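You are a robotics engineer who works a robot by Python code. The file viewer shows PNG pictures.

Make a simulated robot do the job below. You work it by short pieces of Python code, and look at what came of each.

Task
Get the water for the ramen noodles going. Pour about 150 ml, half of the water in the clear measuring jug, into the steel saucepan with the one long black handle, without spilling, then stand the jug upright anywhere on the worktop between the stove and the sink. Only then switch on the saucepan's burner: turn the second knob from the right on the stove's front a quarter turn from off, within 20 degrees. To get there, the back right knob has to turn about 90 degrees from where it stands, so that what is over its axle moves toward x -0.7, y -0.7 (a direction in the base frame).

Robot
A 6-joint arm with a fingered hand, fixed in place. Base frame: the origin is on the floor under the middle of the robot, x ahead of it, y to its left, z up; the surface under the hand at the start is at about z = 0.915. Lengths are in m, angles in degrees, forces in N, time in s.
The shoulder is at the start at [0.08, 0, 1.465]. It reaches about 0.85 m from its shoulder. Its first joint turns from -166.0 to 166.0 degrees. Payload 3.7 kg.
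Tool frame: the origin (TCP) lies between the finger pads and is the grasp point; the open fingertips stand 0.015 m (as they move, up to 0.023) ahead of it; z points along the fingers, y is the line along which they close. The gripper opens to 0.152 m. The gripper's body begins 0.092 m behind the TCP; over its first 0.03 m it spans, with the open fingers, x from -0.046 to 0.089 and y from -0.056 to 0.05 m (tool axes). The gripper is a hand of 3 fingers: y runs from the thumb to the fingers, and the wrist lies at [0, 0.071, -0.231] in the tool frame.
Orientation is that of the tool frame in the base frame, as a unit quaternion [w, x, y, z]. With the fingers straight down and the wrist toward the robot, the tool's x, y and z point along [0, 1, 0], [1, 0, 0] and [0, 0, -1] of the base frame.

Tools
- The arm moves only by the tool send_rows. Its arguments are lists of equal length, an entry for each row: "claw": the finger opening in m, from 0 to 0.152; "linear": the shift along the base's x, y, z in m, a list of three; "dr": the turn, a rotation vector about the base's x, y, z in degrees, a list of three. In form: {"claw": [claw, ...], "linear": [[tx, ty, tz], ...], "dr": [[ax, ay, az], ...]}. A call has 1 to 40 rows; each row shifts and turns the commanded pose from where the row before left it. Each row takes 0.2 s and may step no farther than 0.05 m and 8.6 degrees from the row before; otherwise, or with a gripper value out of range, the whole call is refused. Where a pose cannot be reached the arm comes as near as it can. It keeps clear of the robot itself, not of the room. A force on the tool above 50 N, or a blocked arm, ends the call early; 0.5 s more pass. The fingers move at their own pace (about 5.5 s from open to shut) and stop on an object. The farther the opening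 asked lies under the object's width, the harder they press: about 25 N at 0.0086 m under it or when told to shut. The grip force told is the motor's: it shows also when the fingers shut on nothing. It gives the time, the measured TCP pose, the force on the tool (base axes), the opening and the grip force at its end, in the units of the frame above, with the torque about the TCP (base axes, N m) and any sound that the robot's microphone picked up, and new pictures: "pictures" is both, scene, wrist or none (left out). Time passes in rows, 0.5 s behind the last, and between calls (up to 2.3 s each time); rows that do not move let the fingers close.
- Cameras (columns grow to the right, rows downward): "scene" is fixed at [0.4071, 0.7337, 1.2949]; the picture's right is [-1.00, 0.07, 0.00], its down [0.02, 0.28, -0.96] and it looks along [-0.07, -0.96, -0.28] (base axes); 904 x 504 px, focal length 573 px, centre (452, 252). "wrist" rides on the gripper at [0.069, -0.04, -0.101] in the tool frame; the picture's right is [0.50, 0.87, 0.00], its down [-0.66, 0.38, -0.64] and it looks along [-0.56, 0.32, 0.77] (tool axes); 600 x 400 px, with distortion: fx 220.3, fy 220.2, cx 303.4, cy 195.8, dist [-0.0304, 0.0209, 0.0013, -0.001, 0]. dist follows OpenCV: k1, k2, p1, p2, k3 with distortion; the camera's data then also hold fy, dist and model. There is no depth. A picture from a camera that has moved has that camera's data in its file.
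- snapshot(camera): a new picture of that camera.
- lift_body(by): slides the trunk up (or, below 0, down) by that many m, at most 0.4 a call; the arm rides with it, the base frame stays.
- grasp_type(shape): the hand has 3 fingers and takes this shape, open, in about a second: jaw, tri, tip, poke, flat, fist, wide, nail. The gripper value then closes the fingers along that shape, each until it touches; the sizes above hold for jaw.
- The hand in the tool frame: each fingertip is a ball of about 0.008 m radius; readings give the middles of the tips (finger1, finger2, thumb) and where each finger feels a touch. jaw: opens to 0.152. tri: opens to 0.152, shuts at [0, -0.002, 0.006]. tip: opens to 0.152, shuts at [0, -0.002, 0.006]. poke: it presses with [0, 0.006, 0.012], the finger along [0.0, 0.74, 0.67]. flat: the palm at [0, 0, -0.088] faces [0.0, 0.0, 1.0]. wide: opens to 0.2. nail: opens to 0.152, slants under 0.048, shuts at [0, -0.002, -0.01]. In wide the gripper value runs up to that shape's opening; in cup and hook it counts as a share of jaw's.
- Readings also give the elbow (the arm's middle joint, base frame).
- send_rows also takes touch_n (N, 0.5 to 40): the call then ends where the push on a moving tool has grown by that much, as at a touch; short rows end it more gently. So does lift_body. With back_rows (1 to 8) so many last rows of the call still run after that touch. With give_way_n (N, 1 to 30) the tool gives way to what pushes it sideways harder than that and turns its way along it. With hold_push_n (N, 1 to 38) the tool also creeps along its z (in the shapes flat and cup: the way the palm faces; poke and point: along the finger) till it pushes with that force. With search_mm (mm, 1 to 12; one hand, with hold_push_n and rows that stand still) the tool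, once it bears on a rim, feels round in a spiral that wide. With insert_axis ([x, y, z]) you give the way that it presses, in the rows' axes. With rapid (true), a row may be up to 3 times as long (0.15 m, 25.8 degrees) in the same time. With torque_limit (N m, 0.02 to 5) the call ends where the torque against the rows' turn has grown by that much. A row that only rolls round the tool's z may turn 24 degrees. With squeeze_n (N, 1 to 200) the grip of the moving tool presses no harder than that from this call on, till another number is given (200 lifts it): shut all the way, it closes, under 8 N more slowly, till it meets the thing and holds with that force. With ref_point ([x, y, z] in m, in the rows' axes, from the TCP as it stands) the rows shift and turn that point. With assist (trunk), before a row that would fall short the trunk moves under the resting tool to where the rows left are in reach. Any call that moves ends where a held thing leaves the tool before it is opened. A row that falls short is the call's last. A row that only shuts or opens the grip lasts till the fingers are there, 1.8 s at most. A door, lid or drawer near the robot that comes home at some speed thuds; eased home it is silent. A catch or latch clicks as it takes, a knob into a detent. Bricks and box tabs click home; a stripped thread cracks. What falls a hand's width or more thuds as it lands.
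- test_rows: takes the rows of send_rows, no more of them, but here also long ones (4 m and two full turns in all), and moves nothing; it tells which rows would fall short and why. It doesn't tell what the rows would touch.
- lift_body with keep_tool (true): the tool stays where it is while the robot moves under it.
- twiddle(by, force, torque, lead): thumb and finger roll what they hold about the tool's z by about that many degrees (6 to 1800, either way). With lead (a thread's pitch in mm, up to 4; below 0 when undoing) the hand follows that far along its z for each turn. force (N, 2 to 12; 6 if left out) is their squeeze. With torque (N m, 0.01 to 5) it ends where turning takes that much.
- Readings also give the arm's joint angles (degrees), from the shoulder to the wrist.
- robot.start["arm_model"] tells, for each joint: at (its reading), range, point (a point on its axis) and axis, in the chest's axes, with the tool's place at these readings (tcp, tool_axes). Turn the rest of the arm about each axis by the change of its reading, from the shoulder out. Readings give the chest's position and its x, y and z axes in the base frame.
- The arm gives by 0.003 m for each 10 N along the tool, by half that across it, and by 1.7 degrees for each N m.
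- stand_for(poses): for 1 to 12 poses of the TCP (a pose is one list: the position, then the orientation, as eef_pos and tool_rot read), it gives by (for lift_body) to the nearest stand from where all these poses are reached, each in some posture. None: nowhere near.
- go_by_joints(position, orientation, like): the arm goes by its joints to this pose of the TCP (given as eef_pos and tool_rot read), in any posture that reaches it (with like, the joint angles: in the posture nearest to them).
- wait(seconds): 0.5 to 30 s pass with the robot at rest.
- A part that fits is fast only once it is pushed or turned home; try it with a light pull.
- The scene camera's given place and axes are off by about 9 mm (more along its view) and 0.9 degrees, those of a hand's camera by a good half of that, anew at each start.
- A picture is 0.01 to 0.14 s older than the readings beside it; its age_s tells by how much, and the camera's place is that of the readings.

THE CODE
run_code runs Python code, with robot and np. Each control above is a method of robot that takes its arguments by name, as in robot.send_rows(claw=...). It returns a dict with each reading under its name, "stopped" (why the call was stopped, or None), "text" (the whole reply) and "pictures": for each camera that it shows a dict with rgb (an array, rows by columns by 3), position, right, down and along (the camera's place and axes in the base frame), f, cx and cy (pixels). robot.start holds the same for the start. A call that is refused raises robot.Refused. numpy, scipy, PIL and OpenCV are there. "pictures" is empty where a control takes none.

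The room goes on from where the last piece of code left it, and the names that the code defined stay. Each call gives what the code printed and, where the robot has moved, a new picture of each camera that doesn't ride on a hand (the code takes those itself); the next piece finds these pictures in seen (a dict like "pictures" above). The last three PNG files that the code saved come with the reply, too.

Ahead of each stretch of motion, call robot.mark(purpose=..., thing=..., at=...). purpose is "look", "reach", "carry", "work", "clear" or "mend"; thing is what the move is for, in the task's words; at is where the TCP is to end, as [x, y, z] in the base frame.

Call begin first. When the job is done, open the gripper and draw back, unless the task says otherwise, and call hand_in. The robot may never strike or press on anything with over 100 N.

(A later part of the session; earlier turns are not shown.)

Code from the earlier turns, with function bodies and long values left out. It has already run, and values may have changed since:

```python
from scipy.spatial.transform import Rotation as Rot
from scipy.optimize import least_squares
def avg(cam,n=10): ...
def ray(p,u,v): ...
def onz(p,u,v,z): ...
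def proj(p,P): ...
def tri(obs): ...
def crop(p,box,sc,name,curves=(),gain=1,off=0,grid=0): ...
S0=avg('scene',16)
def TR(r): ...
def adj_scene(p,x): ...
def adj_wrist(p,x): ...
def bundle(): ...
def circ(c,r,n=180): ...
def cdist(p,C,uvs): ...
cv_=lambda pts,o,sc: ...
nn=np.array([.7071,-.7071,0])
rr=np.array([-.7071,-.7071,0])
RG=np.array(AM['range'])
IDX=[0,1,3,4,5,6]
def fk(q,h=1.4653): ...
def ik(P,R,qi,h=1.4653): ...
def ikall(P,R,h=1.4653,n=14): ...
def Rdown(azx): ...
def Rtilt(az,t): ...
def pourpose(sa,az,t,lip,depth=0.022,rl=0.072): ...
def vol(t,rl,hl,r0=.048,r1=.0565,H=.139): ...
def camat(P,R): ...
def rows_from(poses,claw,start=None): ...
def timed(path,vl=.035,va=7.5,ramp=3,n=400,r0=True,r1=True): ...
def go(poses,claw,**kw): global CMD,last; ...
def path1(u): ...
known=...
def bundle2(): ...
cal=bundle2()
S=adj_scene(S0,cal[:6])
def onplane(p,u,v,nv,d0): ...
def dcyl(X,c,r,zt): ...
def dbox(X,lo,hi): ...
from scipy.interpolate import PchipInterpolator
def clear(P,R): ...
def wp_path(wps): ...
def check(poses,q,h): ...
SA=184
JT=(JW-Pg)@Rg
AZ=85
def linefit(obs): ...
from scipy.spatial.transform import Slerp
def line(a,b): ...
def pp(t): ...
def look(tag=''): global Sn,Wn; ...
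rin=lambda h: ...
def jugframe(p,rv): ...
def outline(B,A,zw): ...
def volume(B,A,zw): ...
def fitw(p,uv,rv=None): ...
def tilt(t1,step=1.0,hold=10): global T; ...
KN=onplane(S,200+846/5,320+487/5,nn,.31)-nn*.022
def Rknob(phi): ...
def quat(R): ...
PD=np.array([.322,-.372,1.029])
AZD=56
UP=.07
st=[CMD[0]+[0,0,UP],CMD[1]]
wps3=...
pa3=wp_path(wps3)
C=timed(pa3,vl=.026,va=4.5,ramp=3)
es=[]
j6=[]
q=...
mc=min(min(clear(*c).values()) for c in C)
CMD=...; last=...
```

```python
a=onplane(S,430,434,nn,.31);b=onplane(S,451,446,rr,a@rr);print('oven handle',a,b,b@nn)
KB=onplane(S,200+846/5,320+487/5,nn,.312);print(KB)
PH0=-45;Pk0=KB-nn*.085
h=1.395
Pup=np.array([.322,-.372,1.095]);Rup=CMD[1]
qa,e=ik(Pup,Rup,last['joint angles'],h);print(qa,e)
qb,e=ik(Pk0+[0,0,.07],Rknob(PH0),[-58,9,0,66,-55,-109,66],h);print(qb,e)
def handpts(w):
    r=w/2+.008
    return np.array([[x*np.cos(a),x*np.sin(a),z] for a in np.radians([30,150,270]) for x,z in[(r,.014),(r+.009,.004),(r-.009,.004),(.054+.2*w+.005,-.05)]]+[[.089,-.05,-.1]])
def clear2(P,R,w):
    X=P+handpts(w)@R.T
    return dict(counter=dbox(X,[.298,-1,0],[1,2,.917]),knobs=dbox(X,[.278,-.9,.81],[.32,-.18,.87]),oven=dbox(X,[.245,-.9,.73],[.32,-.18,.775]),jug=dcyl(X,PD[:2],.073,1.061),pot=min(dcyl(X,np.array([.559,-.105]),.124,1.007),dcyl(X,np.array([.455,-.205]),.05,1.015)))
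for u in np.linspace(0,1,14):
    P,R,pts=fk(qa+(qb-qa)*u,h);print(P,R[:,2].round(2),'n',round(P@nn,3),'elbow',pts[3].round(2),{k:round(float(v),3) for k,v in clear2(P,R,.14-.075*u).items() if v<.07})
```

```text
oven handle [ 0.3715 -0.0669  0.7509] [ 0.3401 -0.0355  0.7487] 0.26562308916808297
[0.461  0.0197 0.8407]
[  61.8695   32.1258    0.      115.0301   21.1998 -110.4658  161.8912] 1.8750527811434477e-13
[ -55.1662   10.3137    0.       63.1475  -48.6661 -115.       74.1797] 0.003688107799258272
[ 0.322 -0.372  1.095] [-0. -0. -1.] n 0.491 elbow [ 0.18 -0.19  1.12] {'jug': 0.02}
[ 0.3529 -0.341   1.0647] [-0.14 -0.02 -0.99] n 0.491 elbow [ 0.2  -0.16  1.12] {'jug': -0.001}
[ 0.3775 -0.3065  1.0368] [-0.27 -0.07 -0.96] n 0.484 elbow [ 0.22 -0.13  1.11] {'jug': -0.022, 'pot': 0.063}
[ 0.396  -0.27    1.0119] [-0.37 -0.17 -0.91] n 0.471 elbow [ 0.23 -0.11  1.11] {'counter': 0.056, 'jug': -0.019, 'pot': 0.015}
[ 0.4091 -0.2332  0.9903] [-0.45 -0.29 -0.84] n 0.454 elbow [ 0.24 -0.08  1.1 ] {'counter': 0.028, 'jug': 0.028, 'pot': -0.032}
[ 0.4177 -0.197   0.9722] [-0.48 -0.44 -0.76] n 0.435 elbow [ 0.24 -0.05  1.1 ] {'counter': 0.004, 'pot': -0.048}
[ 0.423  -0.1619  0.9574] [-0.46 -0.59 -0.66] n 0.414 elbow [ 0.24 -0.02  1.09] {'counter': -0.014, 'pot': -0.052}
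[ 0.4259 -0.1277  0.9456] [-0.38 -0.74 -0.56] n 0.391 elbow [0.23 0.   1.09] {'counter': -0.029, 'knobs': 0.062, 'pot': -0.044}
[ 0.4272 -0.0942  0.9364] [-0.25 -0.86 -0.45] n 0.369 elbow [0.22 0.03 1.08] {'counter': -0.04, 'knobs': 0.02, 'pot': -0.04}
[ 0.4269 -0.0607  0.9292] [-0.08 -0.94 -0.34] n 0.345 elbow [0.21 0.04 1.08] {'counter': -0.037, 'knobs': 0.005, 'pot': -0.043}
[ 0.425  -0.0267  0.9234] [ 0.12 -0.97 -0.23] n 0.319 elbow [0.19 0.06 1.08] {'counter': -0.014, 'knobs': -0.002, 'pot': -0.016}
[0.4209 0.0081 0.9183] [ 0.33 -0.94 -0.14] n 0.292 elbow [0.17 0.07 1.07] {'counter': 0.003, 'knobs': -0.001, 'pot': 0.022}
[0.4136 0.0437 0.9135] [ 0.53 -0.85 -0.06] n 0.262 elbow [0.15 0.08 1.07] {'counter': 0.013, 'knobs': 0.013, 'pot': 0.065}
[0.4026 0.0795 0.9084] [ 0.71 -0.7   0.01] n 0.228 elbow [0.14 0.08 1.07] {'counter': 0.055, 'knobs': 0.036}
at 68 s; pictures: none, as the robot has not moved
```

```python
K3=lambda n,r,z:(nn*n+rr*r)/ (nn@nn)+[0,0,z]
PH0=-34;Pk0=KB-nn*.082
qb,e=ik(Pk0+[0,0,.07],Rknob(PH0),qb,h);print(qb,e)
wp=np.array([CMD[0]-[0,0,.001],[.322,-.372,1.082],K3(.445,-.015,1.118),K3(.335,-.12,1.09),K3(.25,-.26,.99),Pk0+[0,0,.07]])
fr=np.array([0,0,.08,.33,.72,1.]);d=np.r_[0,np.cumsum(np.linalg.norm(np.diff(wp,axis=0),axis=1))];d/=d[-1]
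fP=PchipInterpolator(d,wp);fF=PchipInterpolator(d,fr)
sl=Slerp([0,1],Rot.from_matrix([Rup,Rknob(PH0)]));print(np.degrees(Rot.from_matrix(Rup@Rknob(PH0).T).magnitude()))
pk=lambda u:(fP(u),sl(np.clip(fF(u),0,1)).as_matrix())
C=timed(pk,vl=.03,va=7.5,ramp=2)
cl=np.interp(np.arange(len(C)),[0,6,len(C)-3],[.142,.142,.068])
q=np.array(last['joint angles'])
for (P,R),w in zip(C,cl):
    q,e=ik(P,R,q,h);print(P,R[:,2].round(2),q[IDX].round().astype(int),round(e,3),'elbow',fk(q,h)[2][3].round(2),{k:round(float(v),3) for k,v in clear2(P,R,w).items() if v<.05})
print(robot.test_rows(**rows_from(C,cl))['text'])
```

```text
[ -55.095     7.4637    0.       69.8116  -47.7713 -111.0245   80.0246] 1.9248949770655412e-14
166.93913838418882
[ 0.3216 -0.3725  1.0403] [-0. -0. -1.] [  62   26  112   20 -101  158] 0.0 elbow [ 0.17 -0.16  1.1 ] {'jug': -0.003}
[ 0.3217 -0.3724  1.0603] [-0. -0. -1.] [  62   28  113   21 -105  160] 0.0 elbow [ 0.17 -0.17  1.11] {'jug': -0.003}
[ 0.3223 -0.3691  1.0896] [ 0.  0. -1.] [  62   31  115   21 -110  162] 0.0 elbow [ 0.18 -0.18  1.12] {'jug': 0.015}
[ 0.3238 -0.3452  1.107 ] [ 0.05  0.03 -1.  ] [  61   31  121   22 -114  169] 0.0 elbow [ 0.18 -0.18  1.12] {'jug': 0.028}
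[ 0.3251 -0.3169  1.1166] [ 0.11  0.07 -0.99] [  60   29  127   22 -115  172] 0.018 elbow [ 0.18 -0.17  1.11] {'jug': 0.032}
[ 0.3251 -0.287   1.1174] [ 0.18  0.1  -0.98] [  58   24  134   20 -115  172] 0.047 elbow [ 0.17 -0.14  1.1 ] {'jug': 0.033}
[ 0.3245 -0.2572  1.1143] [ 0.26  0.13 -0.96] [  64   13  140   29 -105  172] 0.075 elbow [ 0.13 -0.1   1.07] {'jug': 0.047}
[ 0.3235 -0.2289  1.1094] [ 0.35  0.16 -0.92] [ 74  -3 145  43 -89 172] 0.091 elbow [ 0.09 -0.02  1.05] {'jug': 0.049}
[ 0.3227 -0.2022  1.1035] [ 0.43  0.17 -0.89] [ 80 -14 147  51 -79 172] 0.095 elbow [0.07 0.05 1.06] {}
[ 0.322  -0.1771  1.0971] [ 0.51  0.17 -0.84] [ 84 -23 147  56 -73 172] 0.095 elbow [0.07 0.1  1.07] {}
[ 0.3217 -0.1536  1.0905] [ 0.59  0.17 -0.79] [ 88 -32 147  60 -67 172] 0.091 elbow [0.07 0.15 1.09] {}
[ 0.3226 -0.1315  1.0828] [ 0.66  0.15 -0.73] [ 91 -40 147  64 -64 172] 0.084 elbow [0.08 0.19 1.11] {}
[ 0.3252 -0.1103  1.0733] [ 0.73  0.12 -0.67] [ 96 -47 147  66 -63 172] 0.075 elbow [0.1  0.22 1.14] {}
[ 0.3291 -0.0901  1.0623] [ 0.79  0.09 -0.61] [106 -53 147  68 -68 172] 0.065 elbow [0.15 0.24 1.16] {}
[ 0.3338 -0.0709  1.0503] [ 0.84  0.05 -0.54] [ 164  -66  147   60 -112  143] 0.03 elbow [0.37 0.08 1.22] {}
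[ 0.3392 -0.0527  1.0377] [ 0.88 -0.01 -0.48] [ 164  -66  146   57 -112  147] 0.017 elbow [0.37 0.08 1.22] {}
[ 0.3449 -0.0354  1.0249] [ 0.91 -0.06 -0.41] [149 -66 141  61 -95 157] 0.02 elbow [0.33 0.16 1.22] {}
[ 0.3507 -0.0192  1.012 ] [ 0.93 -0.13 -0.35] [135 -66 134  67 -81 163] 0.026 elbow [0.29 0.21 1.22] {}
[ 0.3564 -0.0039  0.9993] [ 0.94 -0.2  -0.29] [127 -66 125  73 -70 165] 0.032 elbow [0.26 0.24 1.22] {}
[0.3619 0.0104 0.9871] [ 0.94 -0.27 -0.23] [122 -66 116  82 -63 162] 0.036 elbow [0.24 0.25 1.22] {'counter': 0.048}
[0.3678 0.0236 0.9748] [ 0.92 -0.34 -0.17] [120 -66 107  92 -59 157] 0.038 elbow [0.23 0.26 1.22] {'counter': 0.041}
[0.3743 0.0359 0.9623] [ 0.9  -0.42 -0.12] [120 -66  97 101 -58 151] 0.036 elbow [0.23 0.26 1.22] {'counter': 0.039}
[0.3811 0.0473 0.9496] [ 0.87 -0.49 -0.08] [121 -66  88 109 -58 146] 0.031 elbow [0.23 0.26 1.22] {'counter': 0.042}
[0.3882 0.0581 0.9367] [ 0.82 -0.57 -0.05] [122 -66  80 116 -58 142] 0.024 elbow [0.24 0.25 1.22] {'counter': 0.047, 'knobs': 0.044}
[0.3956 0.0682 0.9238] [ 0.77 -0.64 -0.02] [123 -66  73 121 -58 140] 0.015 elbow [0.24 0.25 1.22] {'knobs': 0.037}
[0.4005 0.0746 0.9151] [ 0.73 -0.69 -0.01] [124 -66  69 124 -58 140] 0.008 elbow [0.25 0.25 1.22] {'knobs': 0.035}
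[0.403  0.0777 0.9107] [ 0.71 -0.71  0.  ] [125 -66  67 125 -58 140] 0.005 elbow [0.25 0.25 1.22] {'knobs': 0.035}
would fall short: row 5, 6, 7, 8, 9, 10, 11, 12, 13, 14, 15, 16, 17, 18, 19, 20, 21, 22, 23, 24, 25, 26, 27 (row 5: joint 5, 6 at its end (1 is at the shoulder); short by 0.019 m and 4.0 degrees; another posture of the arm reaches the last pose; with assist the robot looks for a place from which the rows are in reach)
fingertips at the last pose, as now bent (base frame): [[0.451, 0.118, 0.906], [0.387, 0.055, 0.967], [0.383, 0.05, 0.859]]
at 68 s; pictures: scene
```

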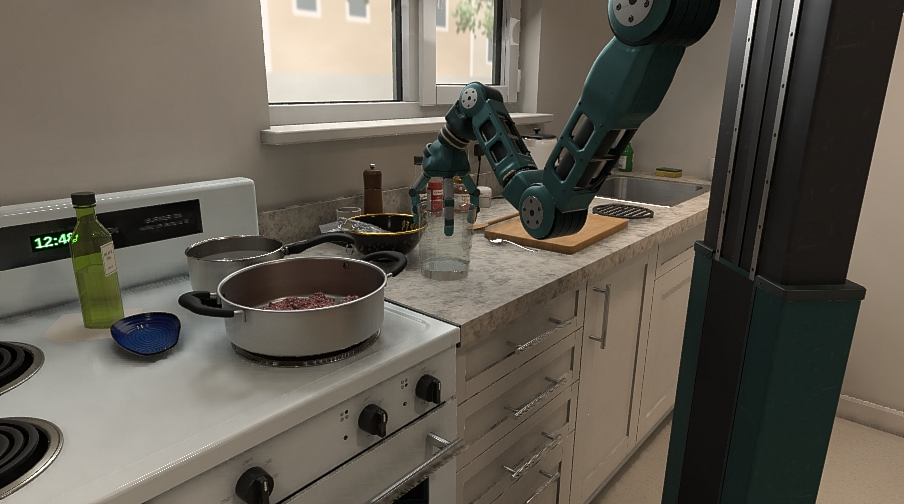

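```python
from scipy.interpolate import BSpline
Pup=np.array([CMD[0][0],CMD[0][1],1.088]);qa,e=ik(Pup,Rup,qa,h)
NC=6;kn=np.r_[[0]*3,np.linspace(0,1,NC-2),[1]*3];us=np.linspace(0,1,21)
def qpath(x):
    c=np.zeros((NC,7));c[0]=qa;c[-1]=qb;c[1:-1][:,IDX]=x.reshape(-1,6);return BSpline(kn,c,3)
wid=lambda u:np.interp(u,[0,.15,.9],[.142,.142,.068])
def cost(x):
    f=qpath(x);F=[fk(f(u),h) for u in us];P=np.array([a[0] for a in F])
    dR=np.array([Rot.from_matrix(b[1]@a[1].T).as_rotvec() for a,b in zip(F,F[1:])])
    c=[[max(0,min(.045,.012+.3*u,.034+.1*(1-u))-v) for v in clear2(a[0],a[1],wid(u)).values()] for u,a in zip(us,F)]
    el=[max(0,.11-a[2][3][0]) for a in F]
    return np.r_[np.diff(P,axis=0).ravel(),2*np.diff(P,2,axis=0).ravel(),.12*dR.ravel(),.2*np.diff(dR,axis=0).ravel(),5*np.ravel(c),el]
x0=np.array([(qa+(qb-qa)*u+np.array([0,0,0,25,0,-5,0])*np.sin(np.pi*u))[IDX] for u in(.11,.33,.67,.89)])
lo=np.tile(RG[IDX,0]+1.5,4);hi=np.tile(RG[IDX,1]-6,4)
o=least_squares(cost,np.clip(x0.ravel(),lo+.1,hi-.1),bounds=(lo,hi),x_scale=20,max_nfev=25)
fq=qpath(o.x)
for u in us:
    P,R,pts=fk(fq(u),h);print(P,R[:,2].round(2),fq(u)[IDX].round().astype(int),'elbow',pts[3].round(2),{k:round(float(v),3) for k,v in clear2(P,R,wid(u)).items() if v<.05})
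```

```text
[ 0.3216 -0.3725  1.088 ] [-0. -0. -1.] [  62   31  115   21 -109  161] elbow [ 0.18 -0.18  1.12] {'jug': 0.014}
[ 0.336  -0.3457  1.0973] [-0.03 -0.14 -0.99] [  55   28  123   16 -111  156] elbow [ 0.19 -0.16  1.11] {'jug': 0.028}
[ 0.3466 -0.3195  1.1023] [-0.07 -0.27 -0.96] [  48   25  130    8 -112  151] elbow [ 0.2  -0.13  1.1 ] {'jug': 0.041}
[ 0.3534 -0.2938  1.1045] [-0.12 -0.38 -0.92] [  40   22  134    0 -112  145] elbow [ 0.21 -0.1   1.09] {}
[ 0.3567 -0.2681  1.1048] [-0.17 -0.48 -0.86] [  31   20  136   -9 -113  140] elbow [ 0.21 -0.08  1.09] {}
[ 0.3574 -0.2423  1.1042] [-0.22 -0.57 -0.79] [  22   17  138  -19 -113  134] elbow [ 0.2  -0.05  1.08] {}
[ 0.3563 -0.2162  1.1032] [-0.25 -0.65 -0.72] [  13   14  138  -27 -113  129] elbow [ 0.2  -0.03  1.07] {}
[ 0.3544 -0.1899  1.1014] [-0.26 -0.73 -0.63] [   5   12  137  -35 -113  125] elbow [ 0.18 -0.01  1.07] {}
[ 0.3524 -0.1637  1.0981] [-0.25 -0.8  -0.55] [  -3    9  136  -41 -113  122] elbow [0.17 0.01 1.06] {'pot': 0.045}
[ 0.3509 -0.1385  1.0929] [-0.21 -0.86 -0.46] [ -11    6  134  -46 -113  120] elbow [0.15 0.01 1.06] {'pot': 0.047}
[ 0.3503 -0.1143  1.0857] [-0.16 -0.91 -0.39] [ -19    4  132  -49 -113  118] elbow [0.14 0.02 1.06] {'pot': 0.045}
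[ 0.3508 -0.0911  1.0761] [-0.09 -0.95 -0.31] [ -25    2  129  -51 -113  117] elbow [0.12 0.02 1.06] {'pot': 0.044}
[ 0.3525 -0.0685  1.0641] [-0.01 -0.97 -0.24] [ -31    0  125  -52 -113  115] elbow [0.11 0.02 1.05] {'pot': 0.05}
[ 0.3556 -0.0463  1.0494] [ 0.08 -0.98 -0.17] [ -37   -1  119  -53 -113  114] elbow [0.11 0.02 1.05] {}
[ 0.36   -0.0241  1.0324] [ 0.17 -0.98 -0.11] [ -42   -1  113  -52 -113  112] elbow [0.1  0.02 1.05] {}
[ 0.3654 -0.0025  1.0135] [ 0.26 -0.96 -0.05] [ -46    0  106  -52 -113  109] elbow [0.1  0.03 1.05] {'counter': 0.049}
[0.3713 0.0179 0.9934] [ 0.35 -0.94 -0.  ] [ -49    1   99  -51 -113  106] elbow [0.11 0.03 1.05] {'counter': 0.045}
[0.3779 0.0365 0.973 ] [ 0.45 -0.89  0.03] [ -51    3   91  -50 -113  102] elbow [0.11 0.04 1.06] {'counter': 0.044}
[0.3852 0.0527 0.9524] [ 0.54 -0.84  0.04] [ -53    4   83  -49 -113   96] elbow [0.12 0.05 1.06] {'counter': 0.049}
[0.3936 0.0664 0.9317] [ 0.63 -0.78  0.03] [ -55    6   76  -48 -112   89] elbow [0.12 0.06 1.06] {'knobs': 0.041}
[0.403  0.0777 0.9107] [ 0.71 -0.71 -0.  ] [ -55    7   70  -48 -111   80] elbow [0.13 0.07 1.06] {'knobs': 0.035}
at 68 s; pictures: none, as the robot has not moved
```

```python
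Ps=CMD[0]-[0,0,.0012];R_s=CMD[1]
def pk(u):
    if u<.1:return Ps+(Pup-Ps)*u/.1,R_s
    P,R,_=fk(fq(min(1,(u-.1)/.9)),h);return P,Rot.from_matrix(R).as_matrix()
C=timed(pk,vl=.026,va=8,ramp=2)
cl=np.interp(np.arange(len(C)),[0,7,len(C)-3],[.142,.142,.068])
t_=robot.test_rows(**rows_from(C,cl))['text'];print(len(C),t_);print([c[0] for c in C[:5]])
if t_.startswith('every row'):
    robot.mark(purpose='clear',thing='clear measuring jug',at=Pup.tolist())
    go([(Ps,R_s)]*2,[.10,.142])
    if last['width']>.135 and np.linalg.norm(last['wrist_force'])<2.5:
        robot.mark(purpose='reach',thing="second knob from the right on the stove's front",at=(KB-nn*.018).tolist())
        go(C,cl)
        W9=adj_wrist(avg('wrist',8),cal[6:12]);S9=adj_scene(avg('scene',8),cal[:6]);r9=last
        crop(W9,(0,0,600,400),2.6,'a.png',gain=1.2,grid=20,curves=[(KB,'red')])
```

```text
29 every row is in reach
fingertips at the last pose, as now bent (base frame): [[0.451, 0.118, 0.907], [0.387, 0.055, 0.968], [0.383, 0.05, 0.86]]
[array([ 0.3216, -0.3725,  1.0387]), array([ 0.3216, -0.3725,  1.056 ]), array([ 0.3216, -0.3725,  1.0819]), array([ 0.3305, -0.3568,  1.0941]), array([ 0.3407, -0.3352,  1.0997])]
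t: 69.9
eef_pos: [0.3213, -0.3717, 1.0295]
tool_rot: [-0.001, -0.503, 0.864, -0.001]
wrist_force: [0.3, -0.3, 0.2]
torque: [0.01, -0.01, 0.0]
width: 0.1418
grasp_force: 0.1
shape: jaw
fingertips: [[0.0689, 0.0402, 0.0068], [-0.0694, 0.0399, 0.0061], [-0.0003, -0.0803, 0.0056]]
joint angles: [61.8, 24.4, 0.0, 111.1, 20.1, -99.4, 157.7]
elbow: [0.1593, -0.1525, 1.1014]
joints allow a turn about the tool's z of: [10.0, -40.0]
trunk travel left (down, up): [-0.756, 0.084]
chest position: [-0.0006, -0.0008, 1.395]
chest axes: [[1.0, 0.0, 0.0], [0.0, 1.0, 0.0001], [0.0, -0.0001, 1.0]]
t: 76.1
eef_pos: [0.4031, 0.0802, 0.9115]
tool_rot: [0.706, 0.543, 0.449, 0.065]
wrist_force: [-0.3, 1.0, 0.5]
torque: [0.0, 0.02, 0.04]
width: 0.0674
grasp_force: 0.1
shape: jaw
fingertips: [[0.0361, 0.021, 0.006], [-0.0359, 0.0201, 0.0055], [-0.0002, -0.0413, 0.0062]]
joint angles: [-55.1, 8.1, 0.0, 68.7, -47.9, -111.0, 80.3]
elbow: [0.1276, 0.0684, 1.0615]
joints allow a turn about the tool's z of: [90.0, -10.0]
trunk travel left (down, up): [-0.756, 0.084]
chest position: [0.0012, 0.0004, 1.3954]
chest axes: [[1.0, 0.0, -0.0001], [0.0, 1.0, -0.0001], [0.0001, 0.0001, 1.0]]
at 76 s; pictures: scene, a.png
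```

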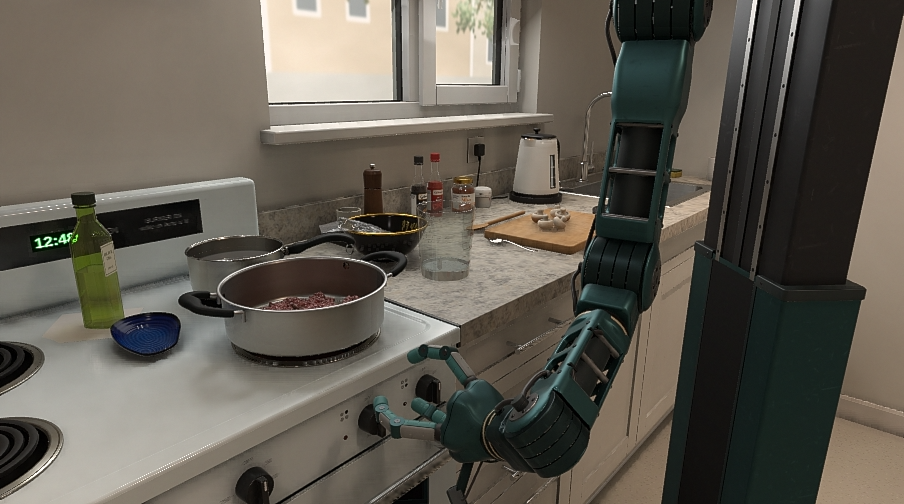

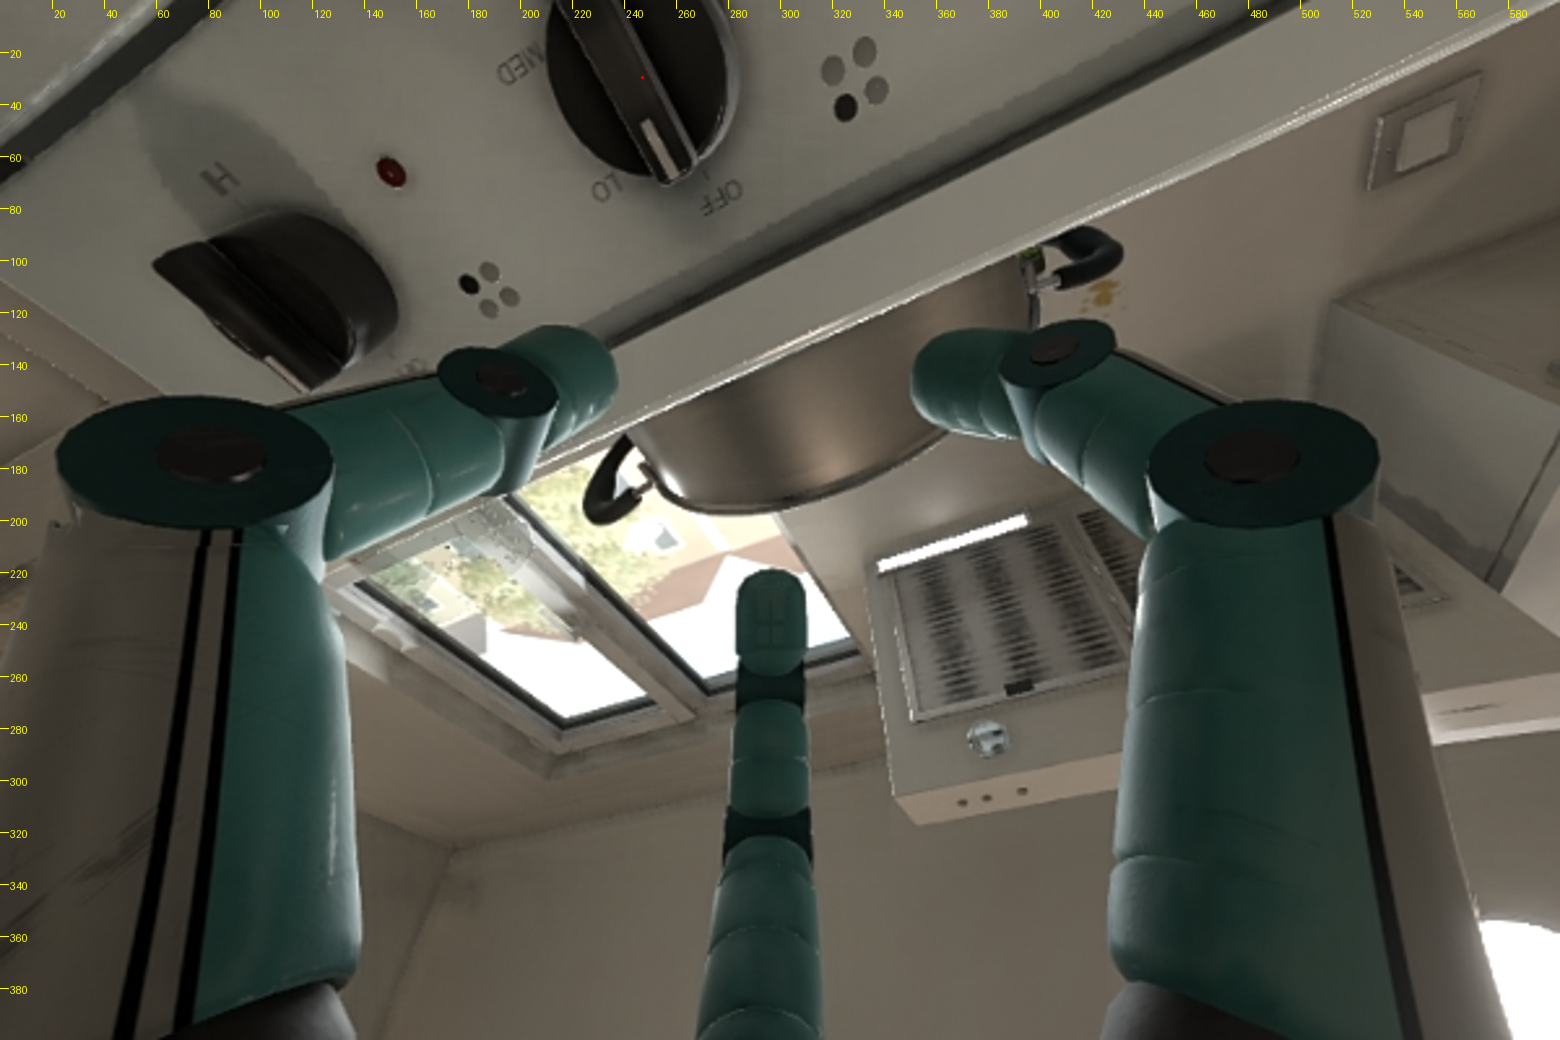

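```python
for n,a,b in[('dot',(845,107),(732,459)),('dot1',(468,284),(1032,326)),('lamp1',(391,172),(1024,419)),('pointer',(660,150),(922,488))]:
    X,e=tri([(W9,a[0]/2.6,a[1]/2.6),(S,200+b[0]/5,320+b[1]/5)]);print(n,X,np.round(e,4),'n',round(X@nn,4),'r',round(X@rr,4))
KG=KB-nn*.018
for p0 in(-55,-50,-45,-40):
    print(p0,robot.stand_for(poses=[[*map(float,KG),*map(float,quat(Rknob(p0+d)))] for d in(0,30,60,92)])['text'])
for hh in(1.325,1.30):
    q=np.array(last['joint angles'])
    for ph in(-55,-48,-20,10,30,45):
        q,e=ik(KG,Rknob(ph),q,hh);print(hh,ph,q[IDX].round(),round(e,3))
last=robot.lift_body(by=-.07);print(last['text']);CMD=[CMD[0]-[0,0,.07],CMD[1]]
W10=adj_wrist(avg('wrist',10),cal[6:12]);S10=adj_scene(avg('scene',8),cal[:6]);r10=last
crop(W10,(190,50,390,220),7,'a.png',gain=2.0,grid=10,curves=[(KB,'red')])
P,R=TR(last)
crop(S10,(320,360,520,504),7,'c.png',gain=1.6,grid=10,curves=[(P+np.array(last['fingertips'])@R.T,'red')])
```

```text
dot [0.4895 0.0502 0.8686] [0.0014 0.0014] n 0.3107 r -0.3816
dot1 [ 0.4073 -0.0339  0.8593] [0.0005 0.0005] n 0.312 r -0.264
lamp1 [ 0.4104 -0.0337  0.8281] [0.0004 0.0004] n 0.314 r -0.2664
pointer [0.4391 0.045  0.8546] [0.0008 0.0008] n 0.2787 r -0.3423
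-55 by: None
-50 by: -0.1
-45 by: -0.1
-40 by: -0.1
1.325 -55 [ -44.   12.   60.  -57. -112.   60.] 0.0
1.325 -48 [ -44.   10.   64.  -55. -109.   64.] 0.0
1.325 -20 [-44.   3.  77. -51. -96.  81.] 0.0
1.325 10 [-44.  -3.  85. -51. -77. 103.] 0.0
1.325 30 [-43.  -7.  87. -57. -64. 122.] 0.0
1.325 45 [-43.  -8.  86. -66. -56. 140.] 0.0
1.3 -55 [ -44.    9.   69.  -59. -115.   54.] 0.0
1.3 -48 [ -44.    8.   72.  -57. -112.   58.] 0.0
1.3 -20 [-44.   2.  84. -51. -99.  77.] 0.0
1.3 10 [-44.  -4.  92. -51. -81.  99.] 0.0
1.3 30 [-43.  -8.  93. -55. -67. 117.] 0.0
1.3 45 [-43. -10.  93. -62. -58. 134.] 0.0
t: 77.5
eef_pos: [0.404, 0.0787, 0.8418]
tool_rot: [0.705, 0.545, 0.449, 0.067]
wrist_force: [0.0, 0.2, 0.0]
torque: [-0.02, -0.03, 0.01]
width: 0.0674
grasp_force: 0.0
shape: jaw
fingertips: [[0.0361, 0.021, 0.006], [-0.0359, 0.0201, 0.0055], [-0.0002, -0.0413, 0.0062]]
joint angles: [-55.1, 8.0, 0.0, 69.0, -47.9, -111.1, 80.2]
elbow: [0.1243, 0.0687, 0.9965]
trunk travel left (down, up): [-0.686, 0.154]
chest position: [-0.0005, -0.0015, 1.3253]
chest axes: [[1.0, 0.0, 0.0001], [0.0, 1.0, 0.0001], [-0.0001, -0.0001, 1.0]]
at 77 s; pictures: scene, a.png, c.png
```

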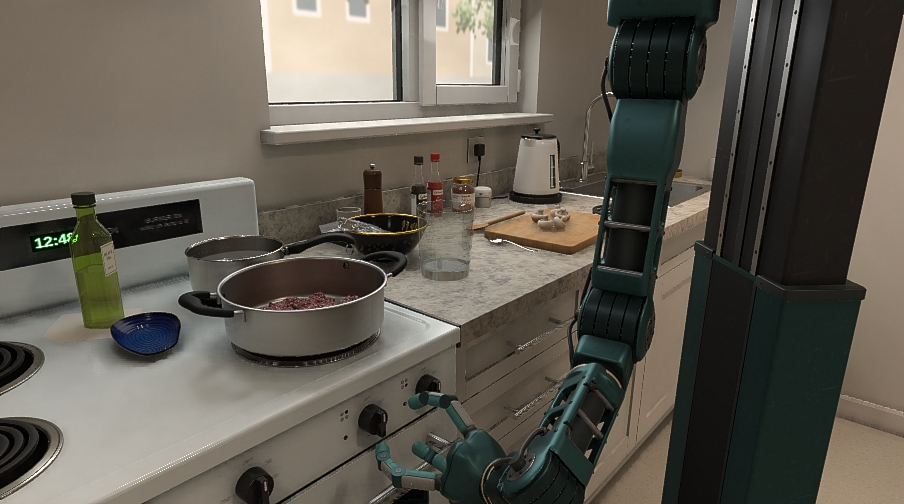

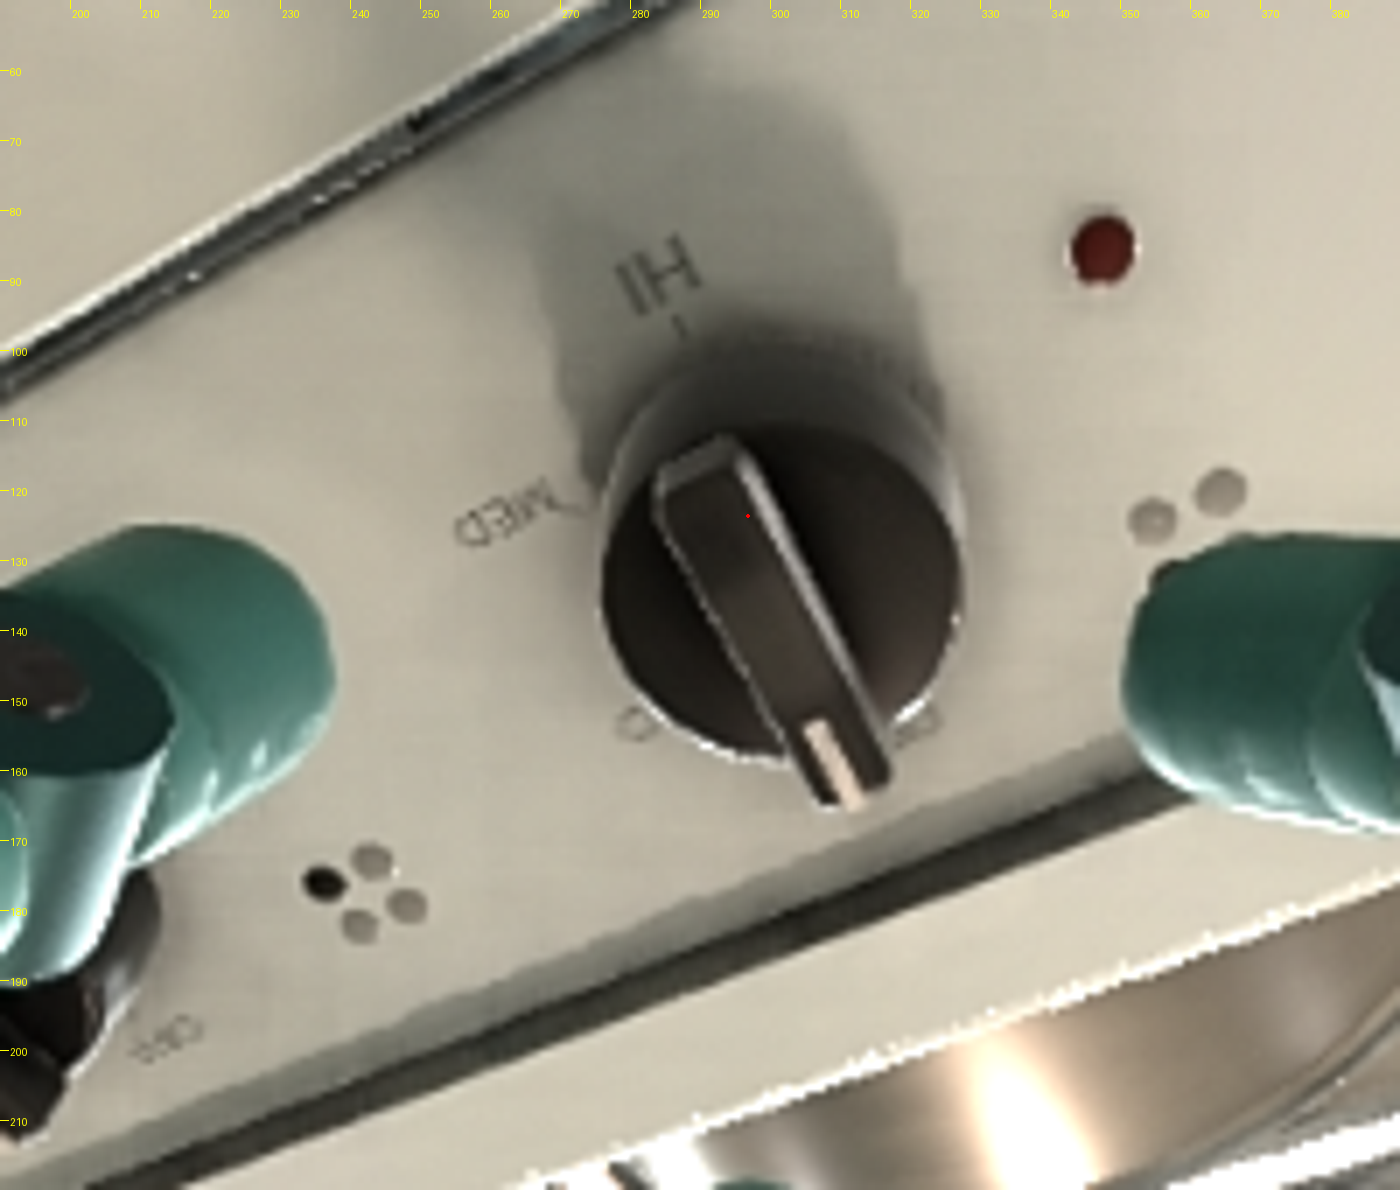

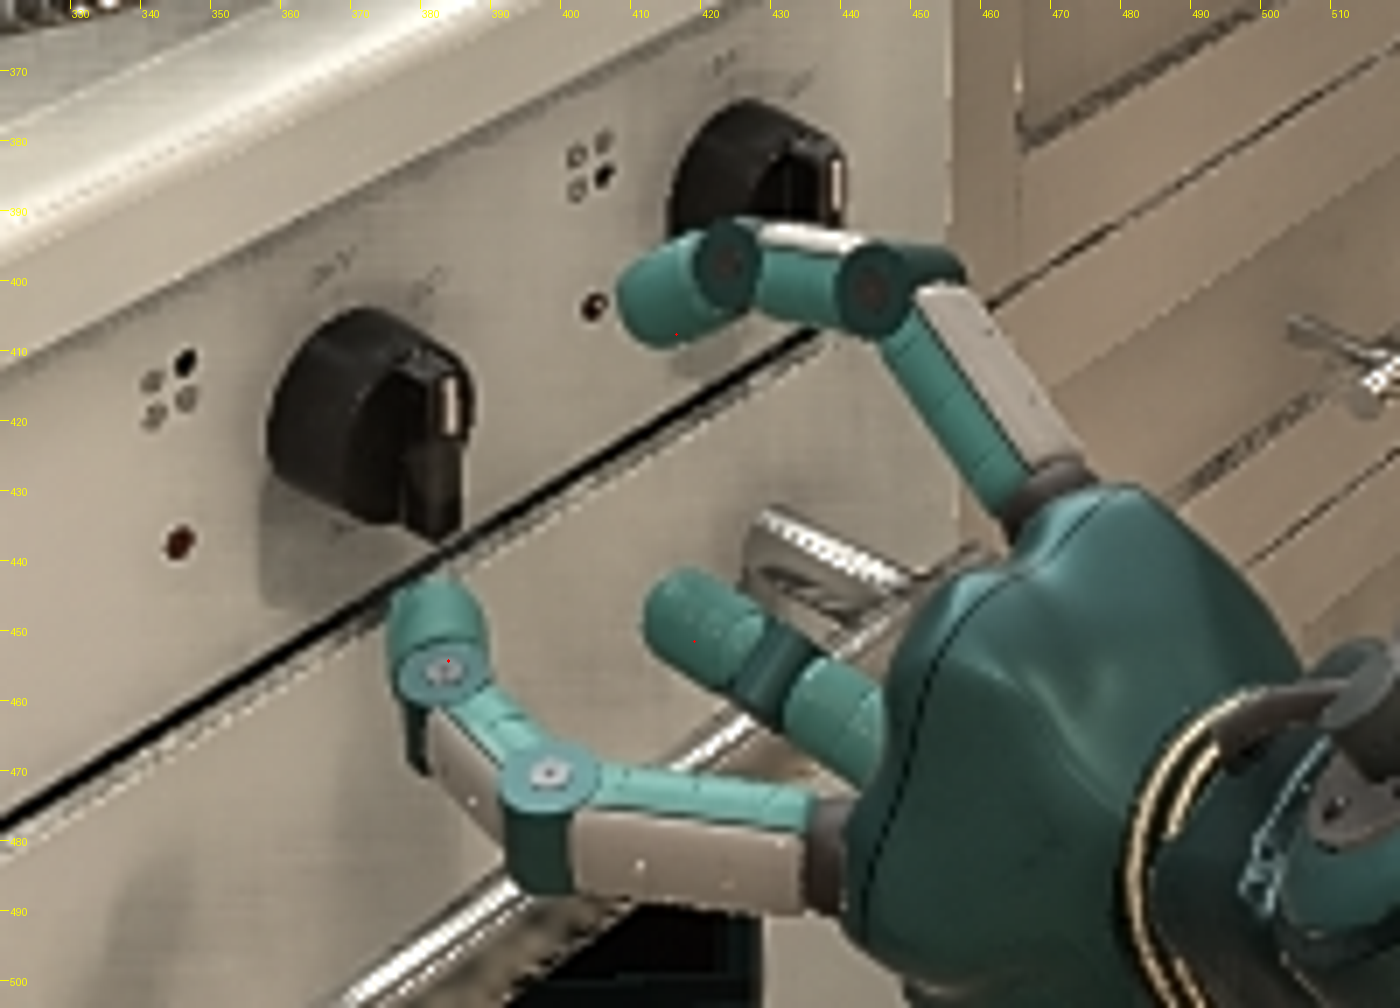

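```python
c10=lambda x,y:(190+x/7,50+y/7);c9=lambda x,y:(x/2.6,y/2.6)
for n,a,b in[('dot1',c9(468,284),c10(324,884)),('d2',c9(864,51),c10(1220,491)),('d3',c9(832,70),c10(1152,521)),('d4',c9(509,297),c10(406,906)),('ptr in',c9(647,120),c10(814,722)),('ptr out',c9(672,180),c10(854,806))]:
    X,e=tri([(W9,*a),(W10,*b)]);print(n,X,np.round(e,4),'n',round(X@nn,4),'r',round(X@rr,4))
P,R=TR(r10);t10=P+np.array(r10['fingertips'])@R.T
kn2=known+[(t10[1],(414.3,403.2)),(t10[0],(382.3,449.5)),(t10[2],(418,447.5))]
o=least_squares(lambda x:np.r_[x[:3]/.01,x[3:]/.01,np.concatenate([(proj(adj_scene(S0,x),a)[0]-b)/.7 for a,b in kn2])],cal[:6],x_scale=.01);print(o.x,o.fun.round(1));cs2=o.x;Sb=adj_scene(S0,cs2)
cS=lambda x,y:(320+x/7,360+y/7)
for n,a,b in[('dot1',cS(604,174),c10(324,884)),('d2',cS(154,418),c10(1220,491)),('lamp',cS(180,542),c10(1103,249)),('ptr',cS(451,404),c10(834,764))]:
    X,e=tri([(Sb,*a),(W10,*b)]);print(n,X,np.round(e,4),'n',round(X@nn,4),'r',round(X@rr,4))
def kc(n,r,z,rad):
    a=np.linspace(0,2*np.pi,90,endpoint=False);return K3(n,r,z)+np.outer(np.cos(a),rr)*rad+np.outer(np.sin(a),[0,0,1])*rad
f10=np.array([c10(*p) for p in[(780,424),(860,441),(930,500),(961,590),(935,675),(740,756),(660,715),(608,630),(612,530)]])
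f9=np.array([c9(*p) for p in[(548,60),(560,115),(600,163),(630,175),(715,130),(727,75),(712,15)]])
b10=np.array([c10(*p) for p in[(630,415),(690,355),(770,335),(860,355),(925,415)]])
o=least_squares(lambda x:np.r_[cdist(W10,kc(*x[:4]),f10),cdist(W9,kc(*x[:4]),f9),cdist(W10,kc(x[4],x[1],x[2],x[5]),b10)],[.293,-.342,.842,.018,.31,.02],x_scale=.01);print(o.x,o.fun.round(1));kf=o.x
KG=K3(.294,kf[1],kf[2])
for p0 in(-55,-48):
    A=timed(line(CMD,(KG,Rknob(p0))),vl=.015,va=5,ramp=2);B=[(KG,Rknob(p0+d)) for d in np.linspace(6,96,16)]
    print(p0,len(A),robot.test_rows(**rows_from(A+B,.06))['text'])
```

```text
dot1 [ 0.4053 -0.028   0.8591] [0.0001 0.0001] n 0.3064 r -0.2668
d2 [0.4924 0.0596 0.859 ] [0.0002 0.0002] n 0.3061 r -0.3903
d3 [0.4868 0.0539 0.8591] [0.0001 0.0001] n 0.3061 r -0.3823
d4 [ 0.4112 -0.0233  0.8674] [0.0002 0.0002] n 0.3072 r -0.2743
ptr in [0.4363 0.051  0.8484] [0.0004 0.0004] n 0.2725 r -0.3446
ptr out [0.4361 0.0498 0.8596] [0. 0.] n 0.2732 r -0.3435
[-0.005   0.014  -0.0058 -0.002   0.0054 -0.0055] [-0.5  1.4 -0.6 -0.2  0.5 -0.6  0.   0.1  0.4  1.  -0.5  0.5  0.8 -1.3 -0.8 -1.1 -0.2 -0.6  0.2  0.8  0.8  0.7  0.1  0.  -0.8 -0.2]
dot1 [ 0.4056 -0.0265  0.8584] [0.0007 0.0007] n 0.3055 r -0.2681
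d2 [0.4922 0.0603 0.8583] [0.0007 0.0007] n 0.3054 r -0.3907
lamp [0.4892 0.0577 0.8287] [0.0004 0.0004] n 0.3051 r -0.3867
ptr [0.4359 0.0515 0.853 ] [0.0006 0.0006] n 0.2718 r -0.3447
[ 0.2863 -0.3441  0.8414  0.0187  0.3094  0.02  ] [-0.4 -0.4 -0.5 -0.2 -0.4  0.3  0.2 -0.1  0.2 -1.1  0.4  0.6 -0.3 -0.9  0.6  1.7  0.5  0.6 -0.1 -0.4 -0.6]
-55 7 every row is in reach
fingertips at the last pose, as now bent (base frame): [[0.465, 0.041, 0.881], [0.427, 0.003, 0.834], [0.475, 0.051, 0.81]]
-48 7 every row is in reach
fingertips at the last pose, as now bent (base frame): [[0.462, 0.038, 0.882], [0.428, 0.004, 0.829], [0.478, 0.054, 0.813]]
at 77 s; pictures: scene
```

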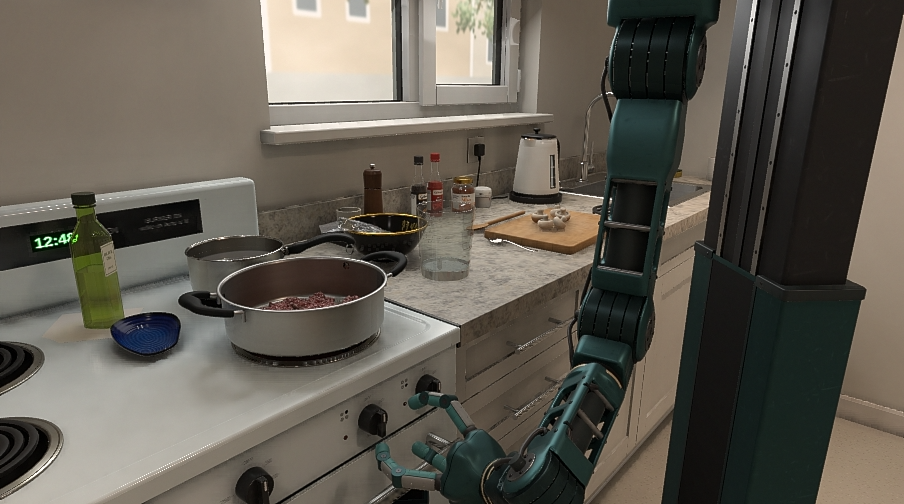

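```python
KG=K3(.2868,-.3441,.8414);PH=-48
off=CMD[0]-np.array(r10['eef_pos']);print(off)
robot.mark(purpose='reach',thing="second knob from the right on the stove's front",at=KG.tolist())
KGc=KG+off*.5
A=timed(line(CMD,(KGc,Rknob(PH))),vl=.013,va=5,ramp=2)
go(A,np.linspace(.066,.054,len(A)))
if not last['stopped'] and np.linalg.norm(last['wrist_force'])<3:
    go([A[-1]]*2,.029)
W11=adj_wrist(avg('wrist',6),cal[6:12]);S11=adj_scene(avg('scene',6),cs2);r11=last
crop(W11,(150,60,450,300),4,'a.png',gain=1.8,grid=20)
crop(S11,(300,350,500,504),6,'c.png',gain=1.6,grid=10)
P=np.array(last['eef_pos']);print(P@nn,P@rr,P[2])
```

```text
[-0.001  -0.001  -0.0011]
t: 79.3
eef_pos: [0.4463, 0.0408, 0.8403]
tool_rot: [0.708, 0.486, 0.512, -0.02]
wrist_force: [0.4, -0.5, 0.4]
torque: [0.01, 0.02, 0.0]
width: 0.0526
grasp_force: 0.1
shape: jaw
fingertips: [[0.0296, 0.0169, 0.0061], [-0.031, 0.0184, 0.0058], [-0.0007, -0.0357, 0.0059]]
joint angles: [-45.2, 11.2, 0.0, 61.9, -54.2, -109.7, 65.3]
elbow: [0.1495, 0.0699, 0.9954]
joints allow a turn about the tool's z of: [110.0, -10.0]
trunk travel left (down, up): [-0.686, 0.154]
chest position: [-0.0004, -0.0014, 1.3254]
chest axes: [[1.0, 0.0, 0.0], [0.0, 1.0, 0.0], [0.0, 0.0, 1.0]]
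t: 80.7
eef_pos: [0.4466, 0.0404, 0.8408]
tool_rot: [0.707, 0.486, 0.513, -0.019]
wrist_force: [0.4, -0.5, 1.2]
mean force: [0.38, -0.46, 0.01]
torque: [-0.03, -0.04, 0.04]
width: 0.037
grasp_force: 16.7
shape: jaw
fingertips: [[0.0218, 0.013, 0.005], [-0.0206, 0.0117, 0.005], [-0.0001, -0.0238, 0.0049]]
touch: [[0.0177, 0.0094, 0.0061], [-0.0156, 0.0083, 0.0041], [0.0011, -0.0183, 0.0047]]
joint angles: [-45.1, 11.1, 0.0, 62.2, -54.3, -109.7, 65.1]
elbow: [0.1495, 0.0699, 0.9954]
joints allow a turn about the tool's z of: [110.0, -10.0]
trunk travel left (down, up): [-0.686, 0.154]
chest position: [-0.0002, -0.0014, 1.3254]
chest axes: [[1.0, -0.0001, -0.0001], [0.0001, 1.0, 0.0], [0.0001, 0.0, 1.0]]
0.28722401999999997 -0.34435769999999993 0.8408
at 81 s; pictures: scene, a.png, c.png
```

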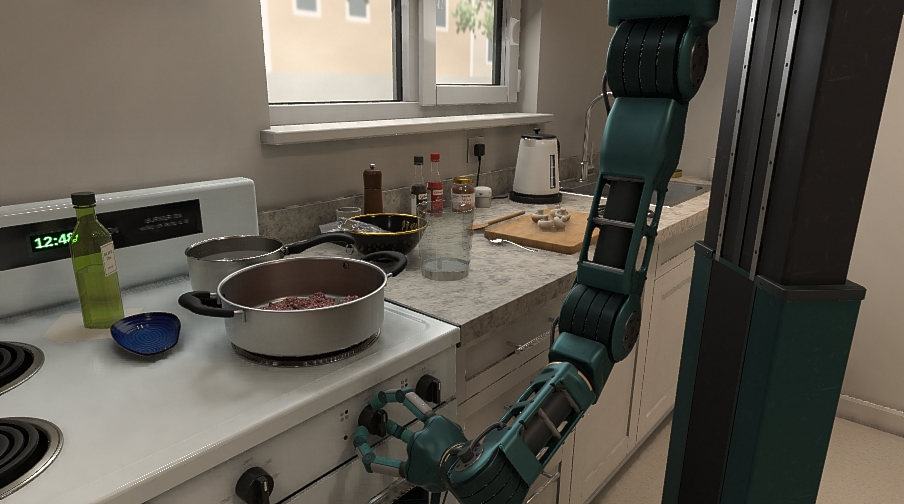

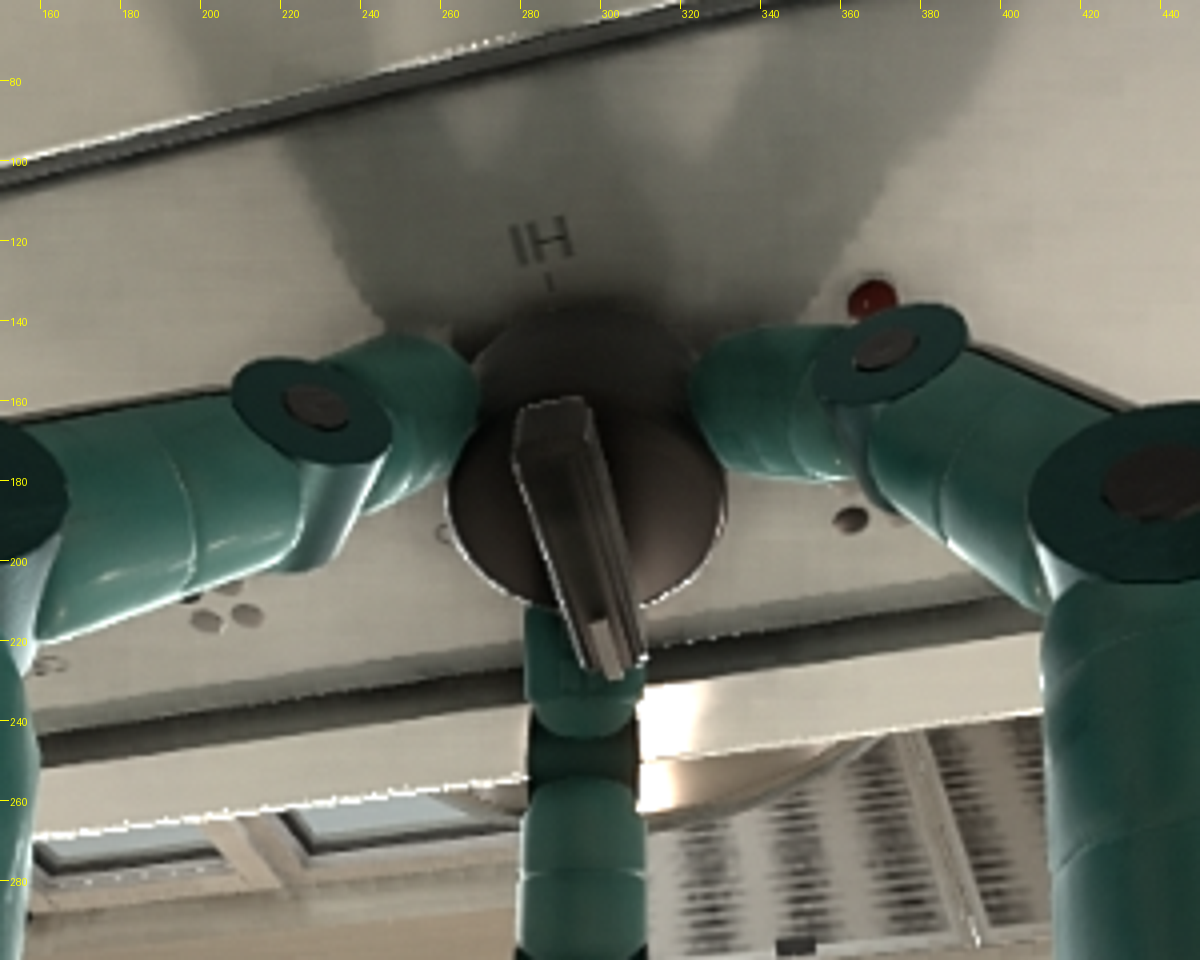

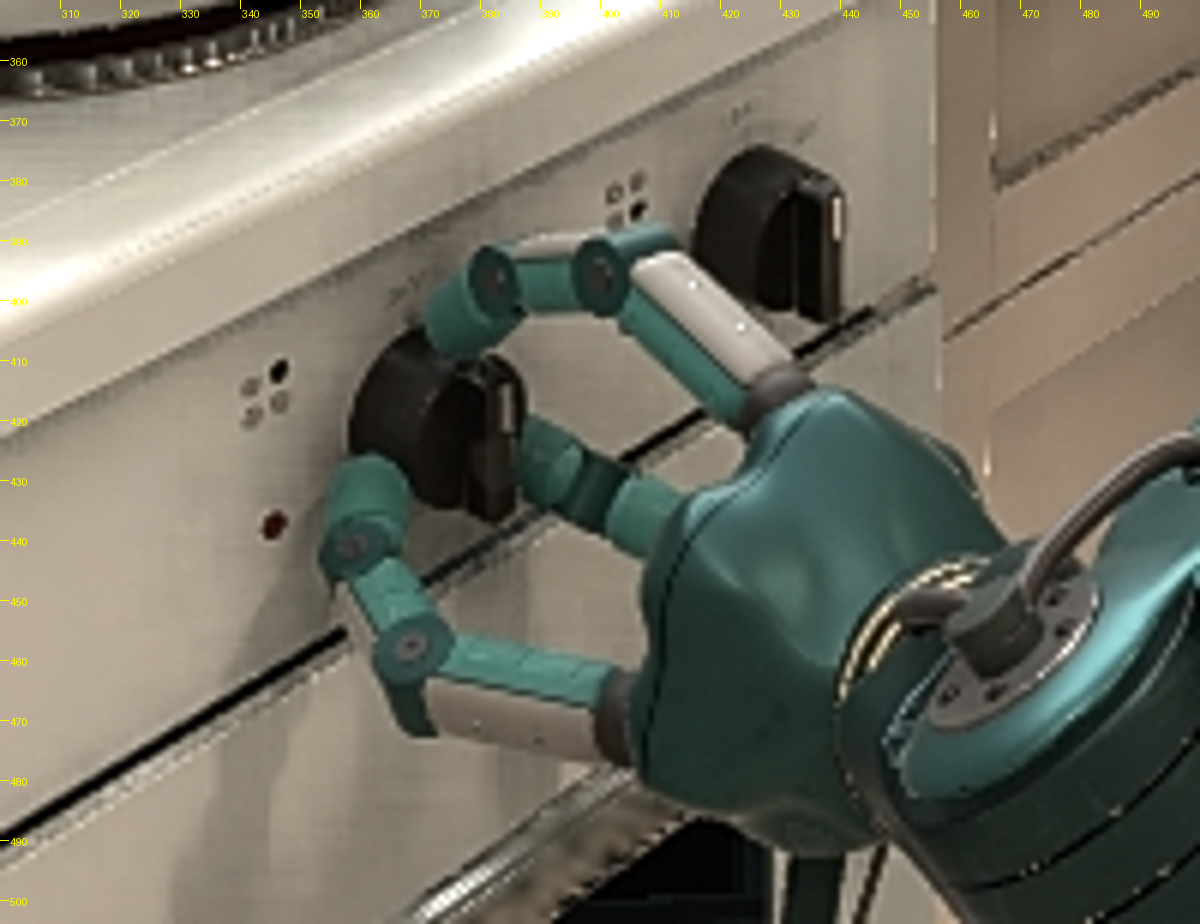

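```python
robot.mark(purpose='work',thing="second knob from the right on the stove's front",at=KG.tolist())
B=timed(lambda u:(KGc,Rknob(PH+91*u)),va=6,ramp=2)
go(B,.029,torque_limit=0.6)
W12=adj_wrist(avg('wrist',6),cal[6:12]);S12=adj_scene(avg('scene',6),cs2);r12=last
crop(W12,(150,60,450,300),4,'a.png',gain=1.8,grid=20)
crop(S12,(300,350,500,504),6,'c.png',gain=1.6,grid=10)
```

```text
t: 84.6
eef_pos: [0.4464, 0.0412, 0.8408]
tool_rot: [0.509, 0.708, 0.011, 0.49]
wrist_force: [-1.3, -0.6, 0.1]
torque: [0.03, 0.03, -0.04]
width: 0.0376
grasp_force: 16.8
shape: jaw
fingertips: [[0.0208, 0.0117, 0.0054], [-0.0206, 0.0117, 0.005], [-0.0001, -0.0238, 0.0049]]
touch: [[0.0176, 0.0088, 0.0043], [-0.0159, 0.0088, 0.0057], [0.0013, -0.0185, 0.0052]]
joint angles: [-45.1, -7.3, 0.0, 85.0, -64.4, -58.2, 138.0]
elbow: [0.0743, -0.0052, 0.9839]
joints allow a turn about the tool's z of: [20.0, -100.0]
trunk travel left (down, up): [-0.686, 0.154]
chest position: [0.0004, 0.0014, 1.3251]
chest axes: [[1.0, 0.0, -0.0005], [0.0, 1.0, -0.0001], [0.0005, 0.0001, 1.0]]
at 85 s; pictures: scene, a.png, c.png
```

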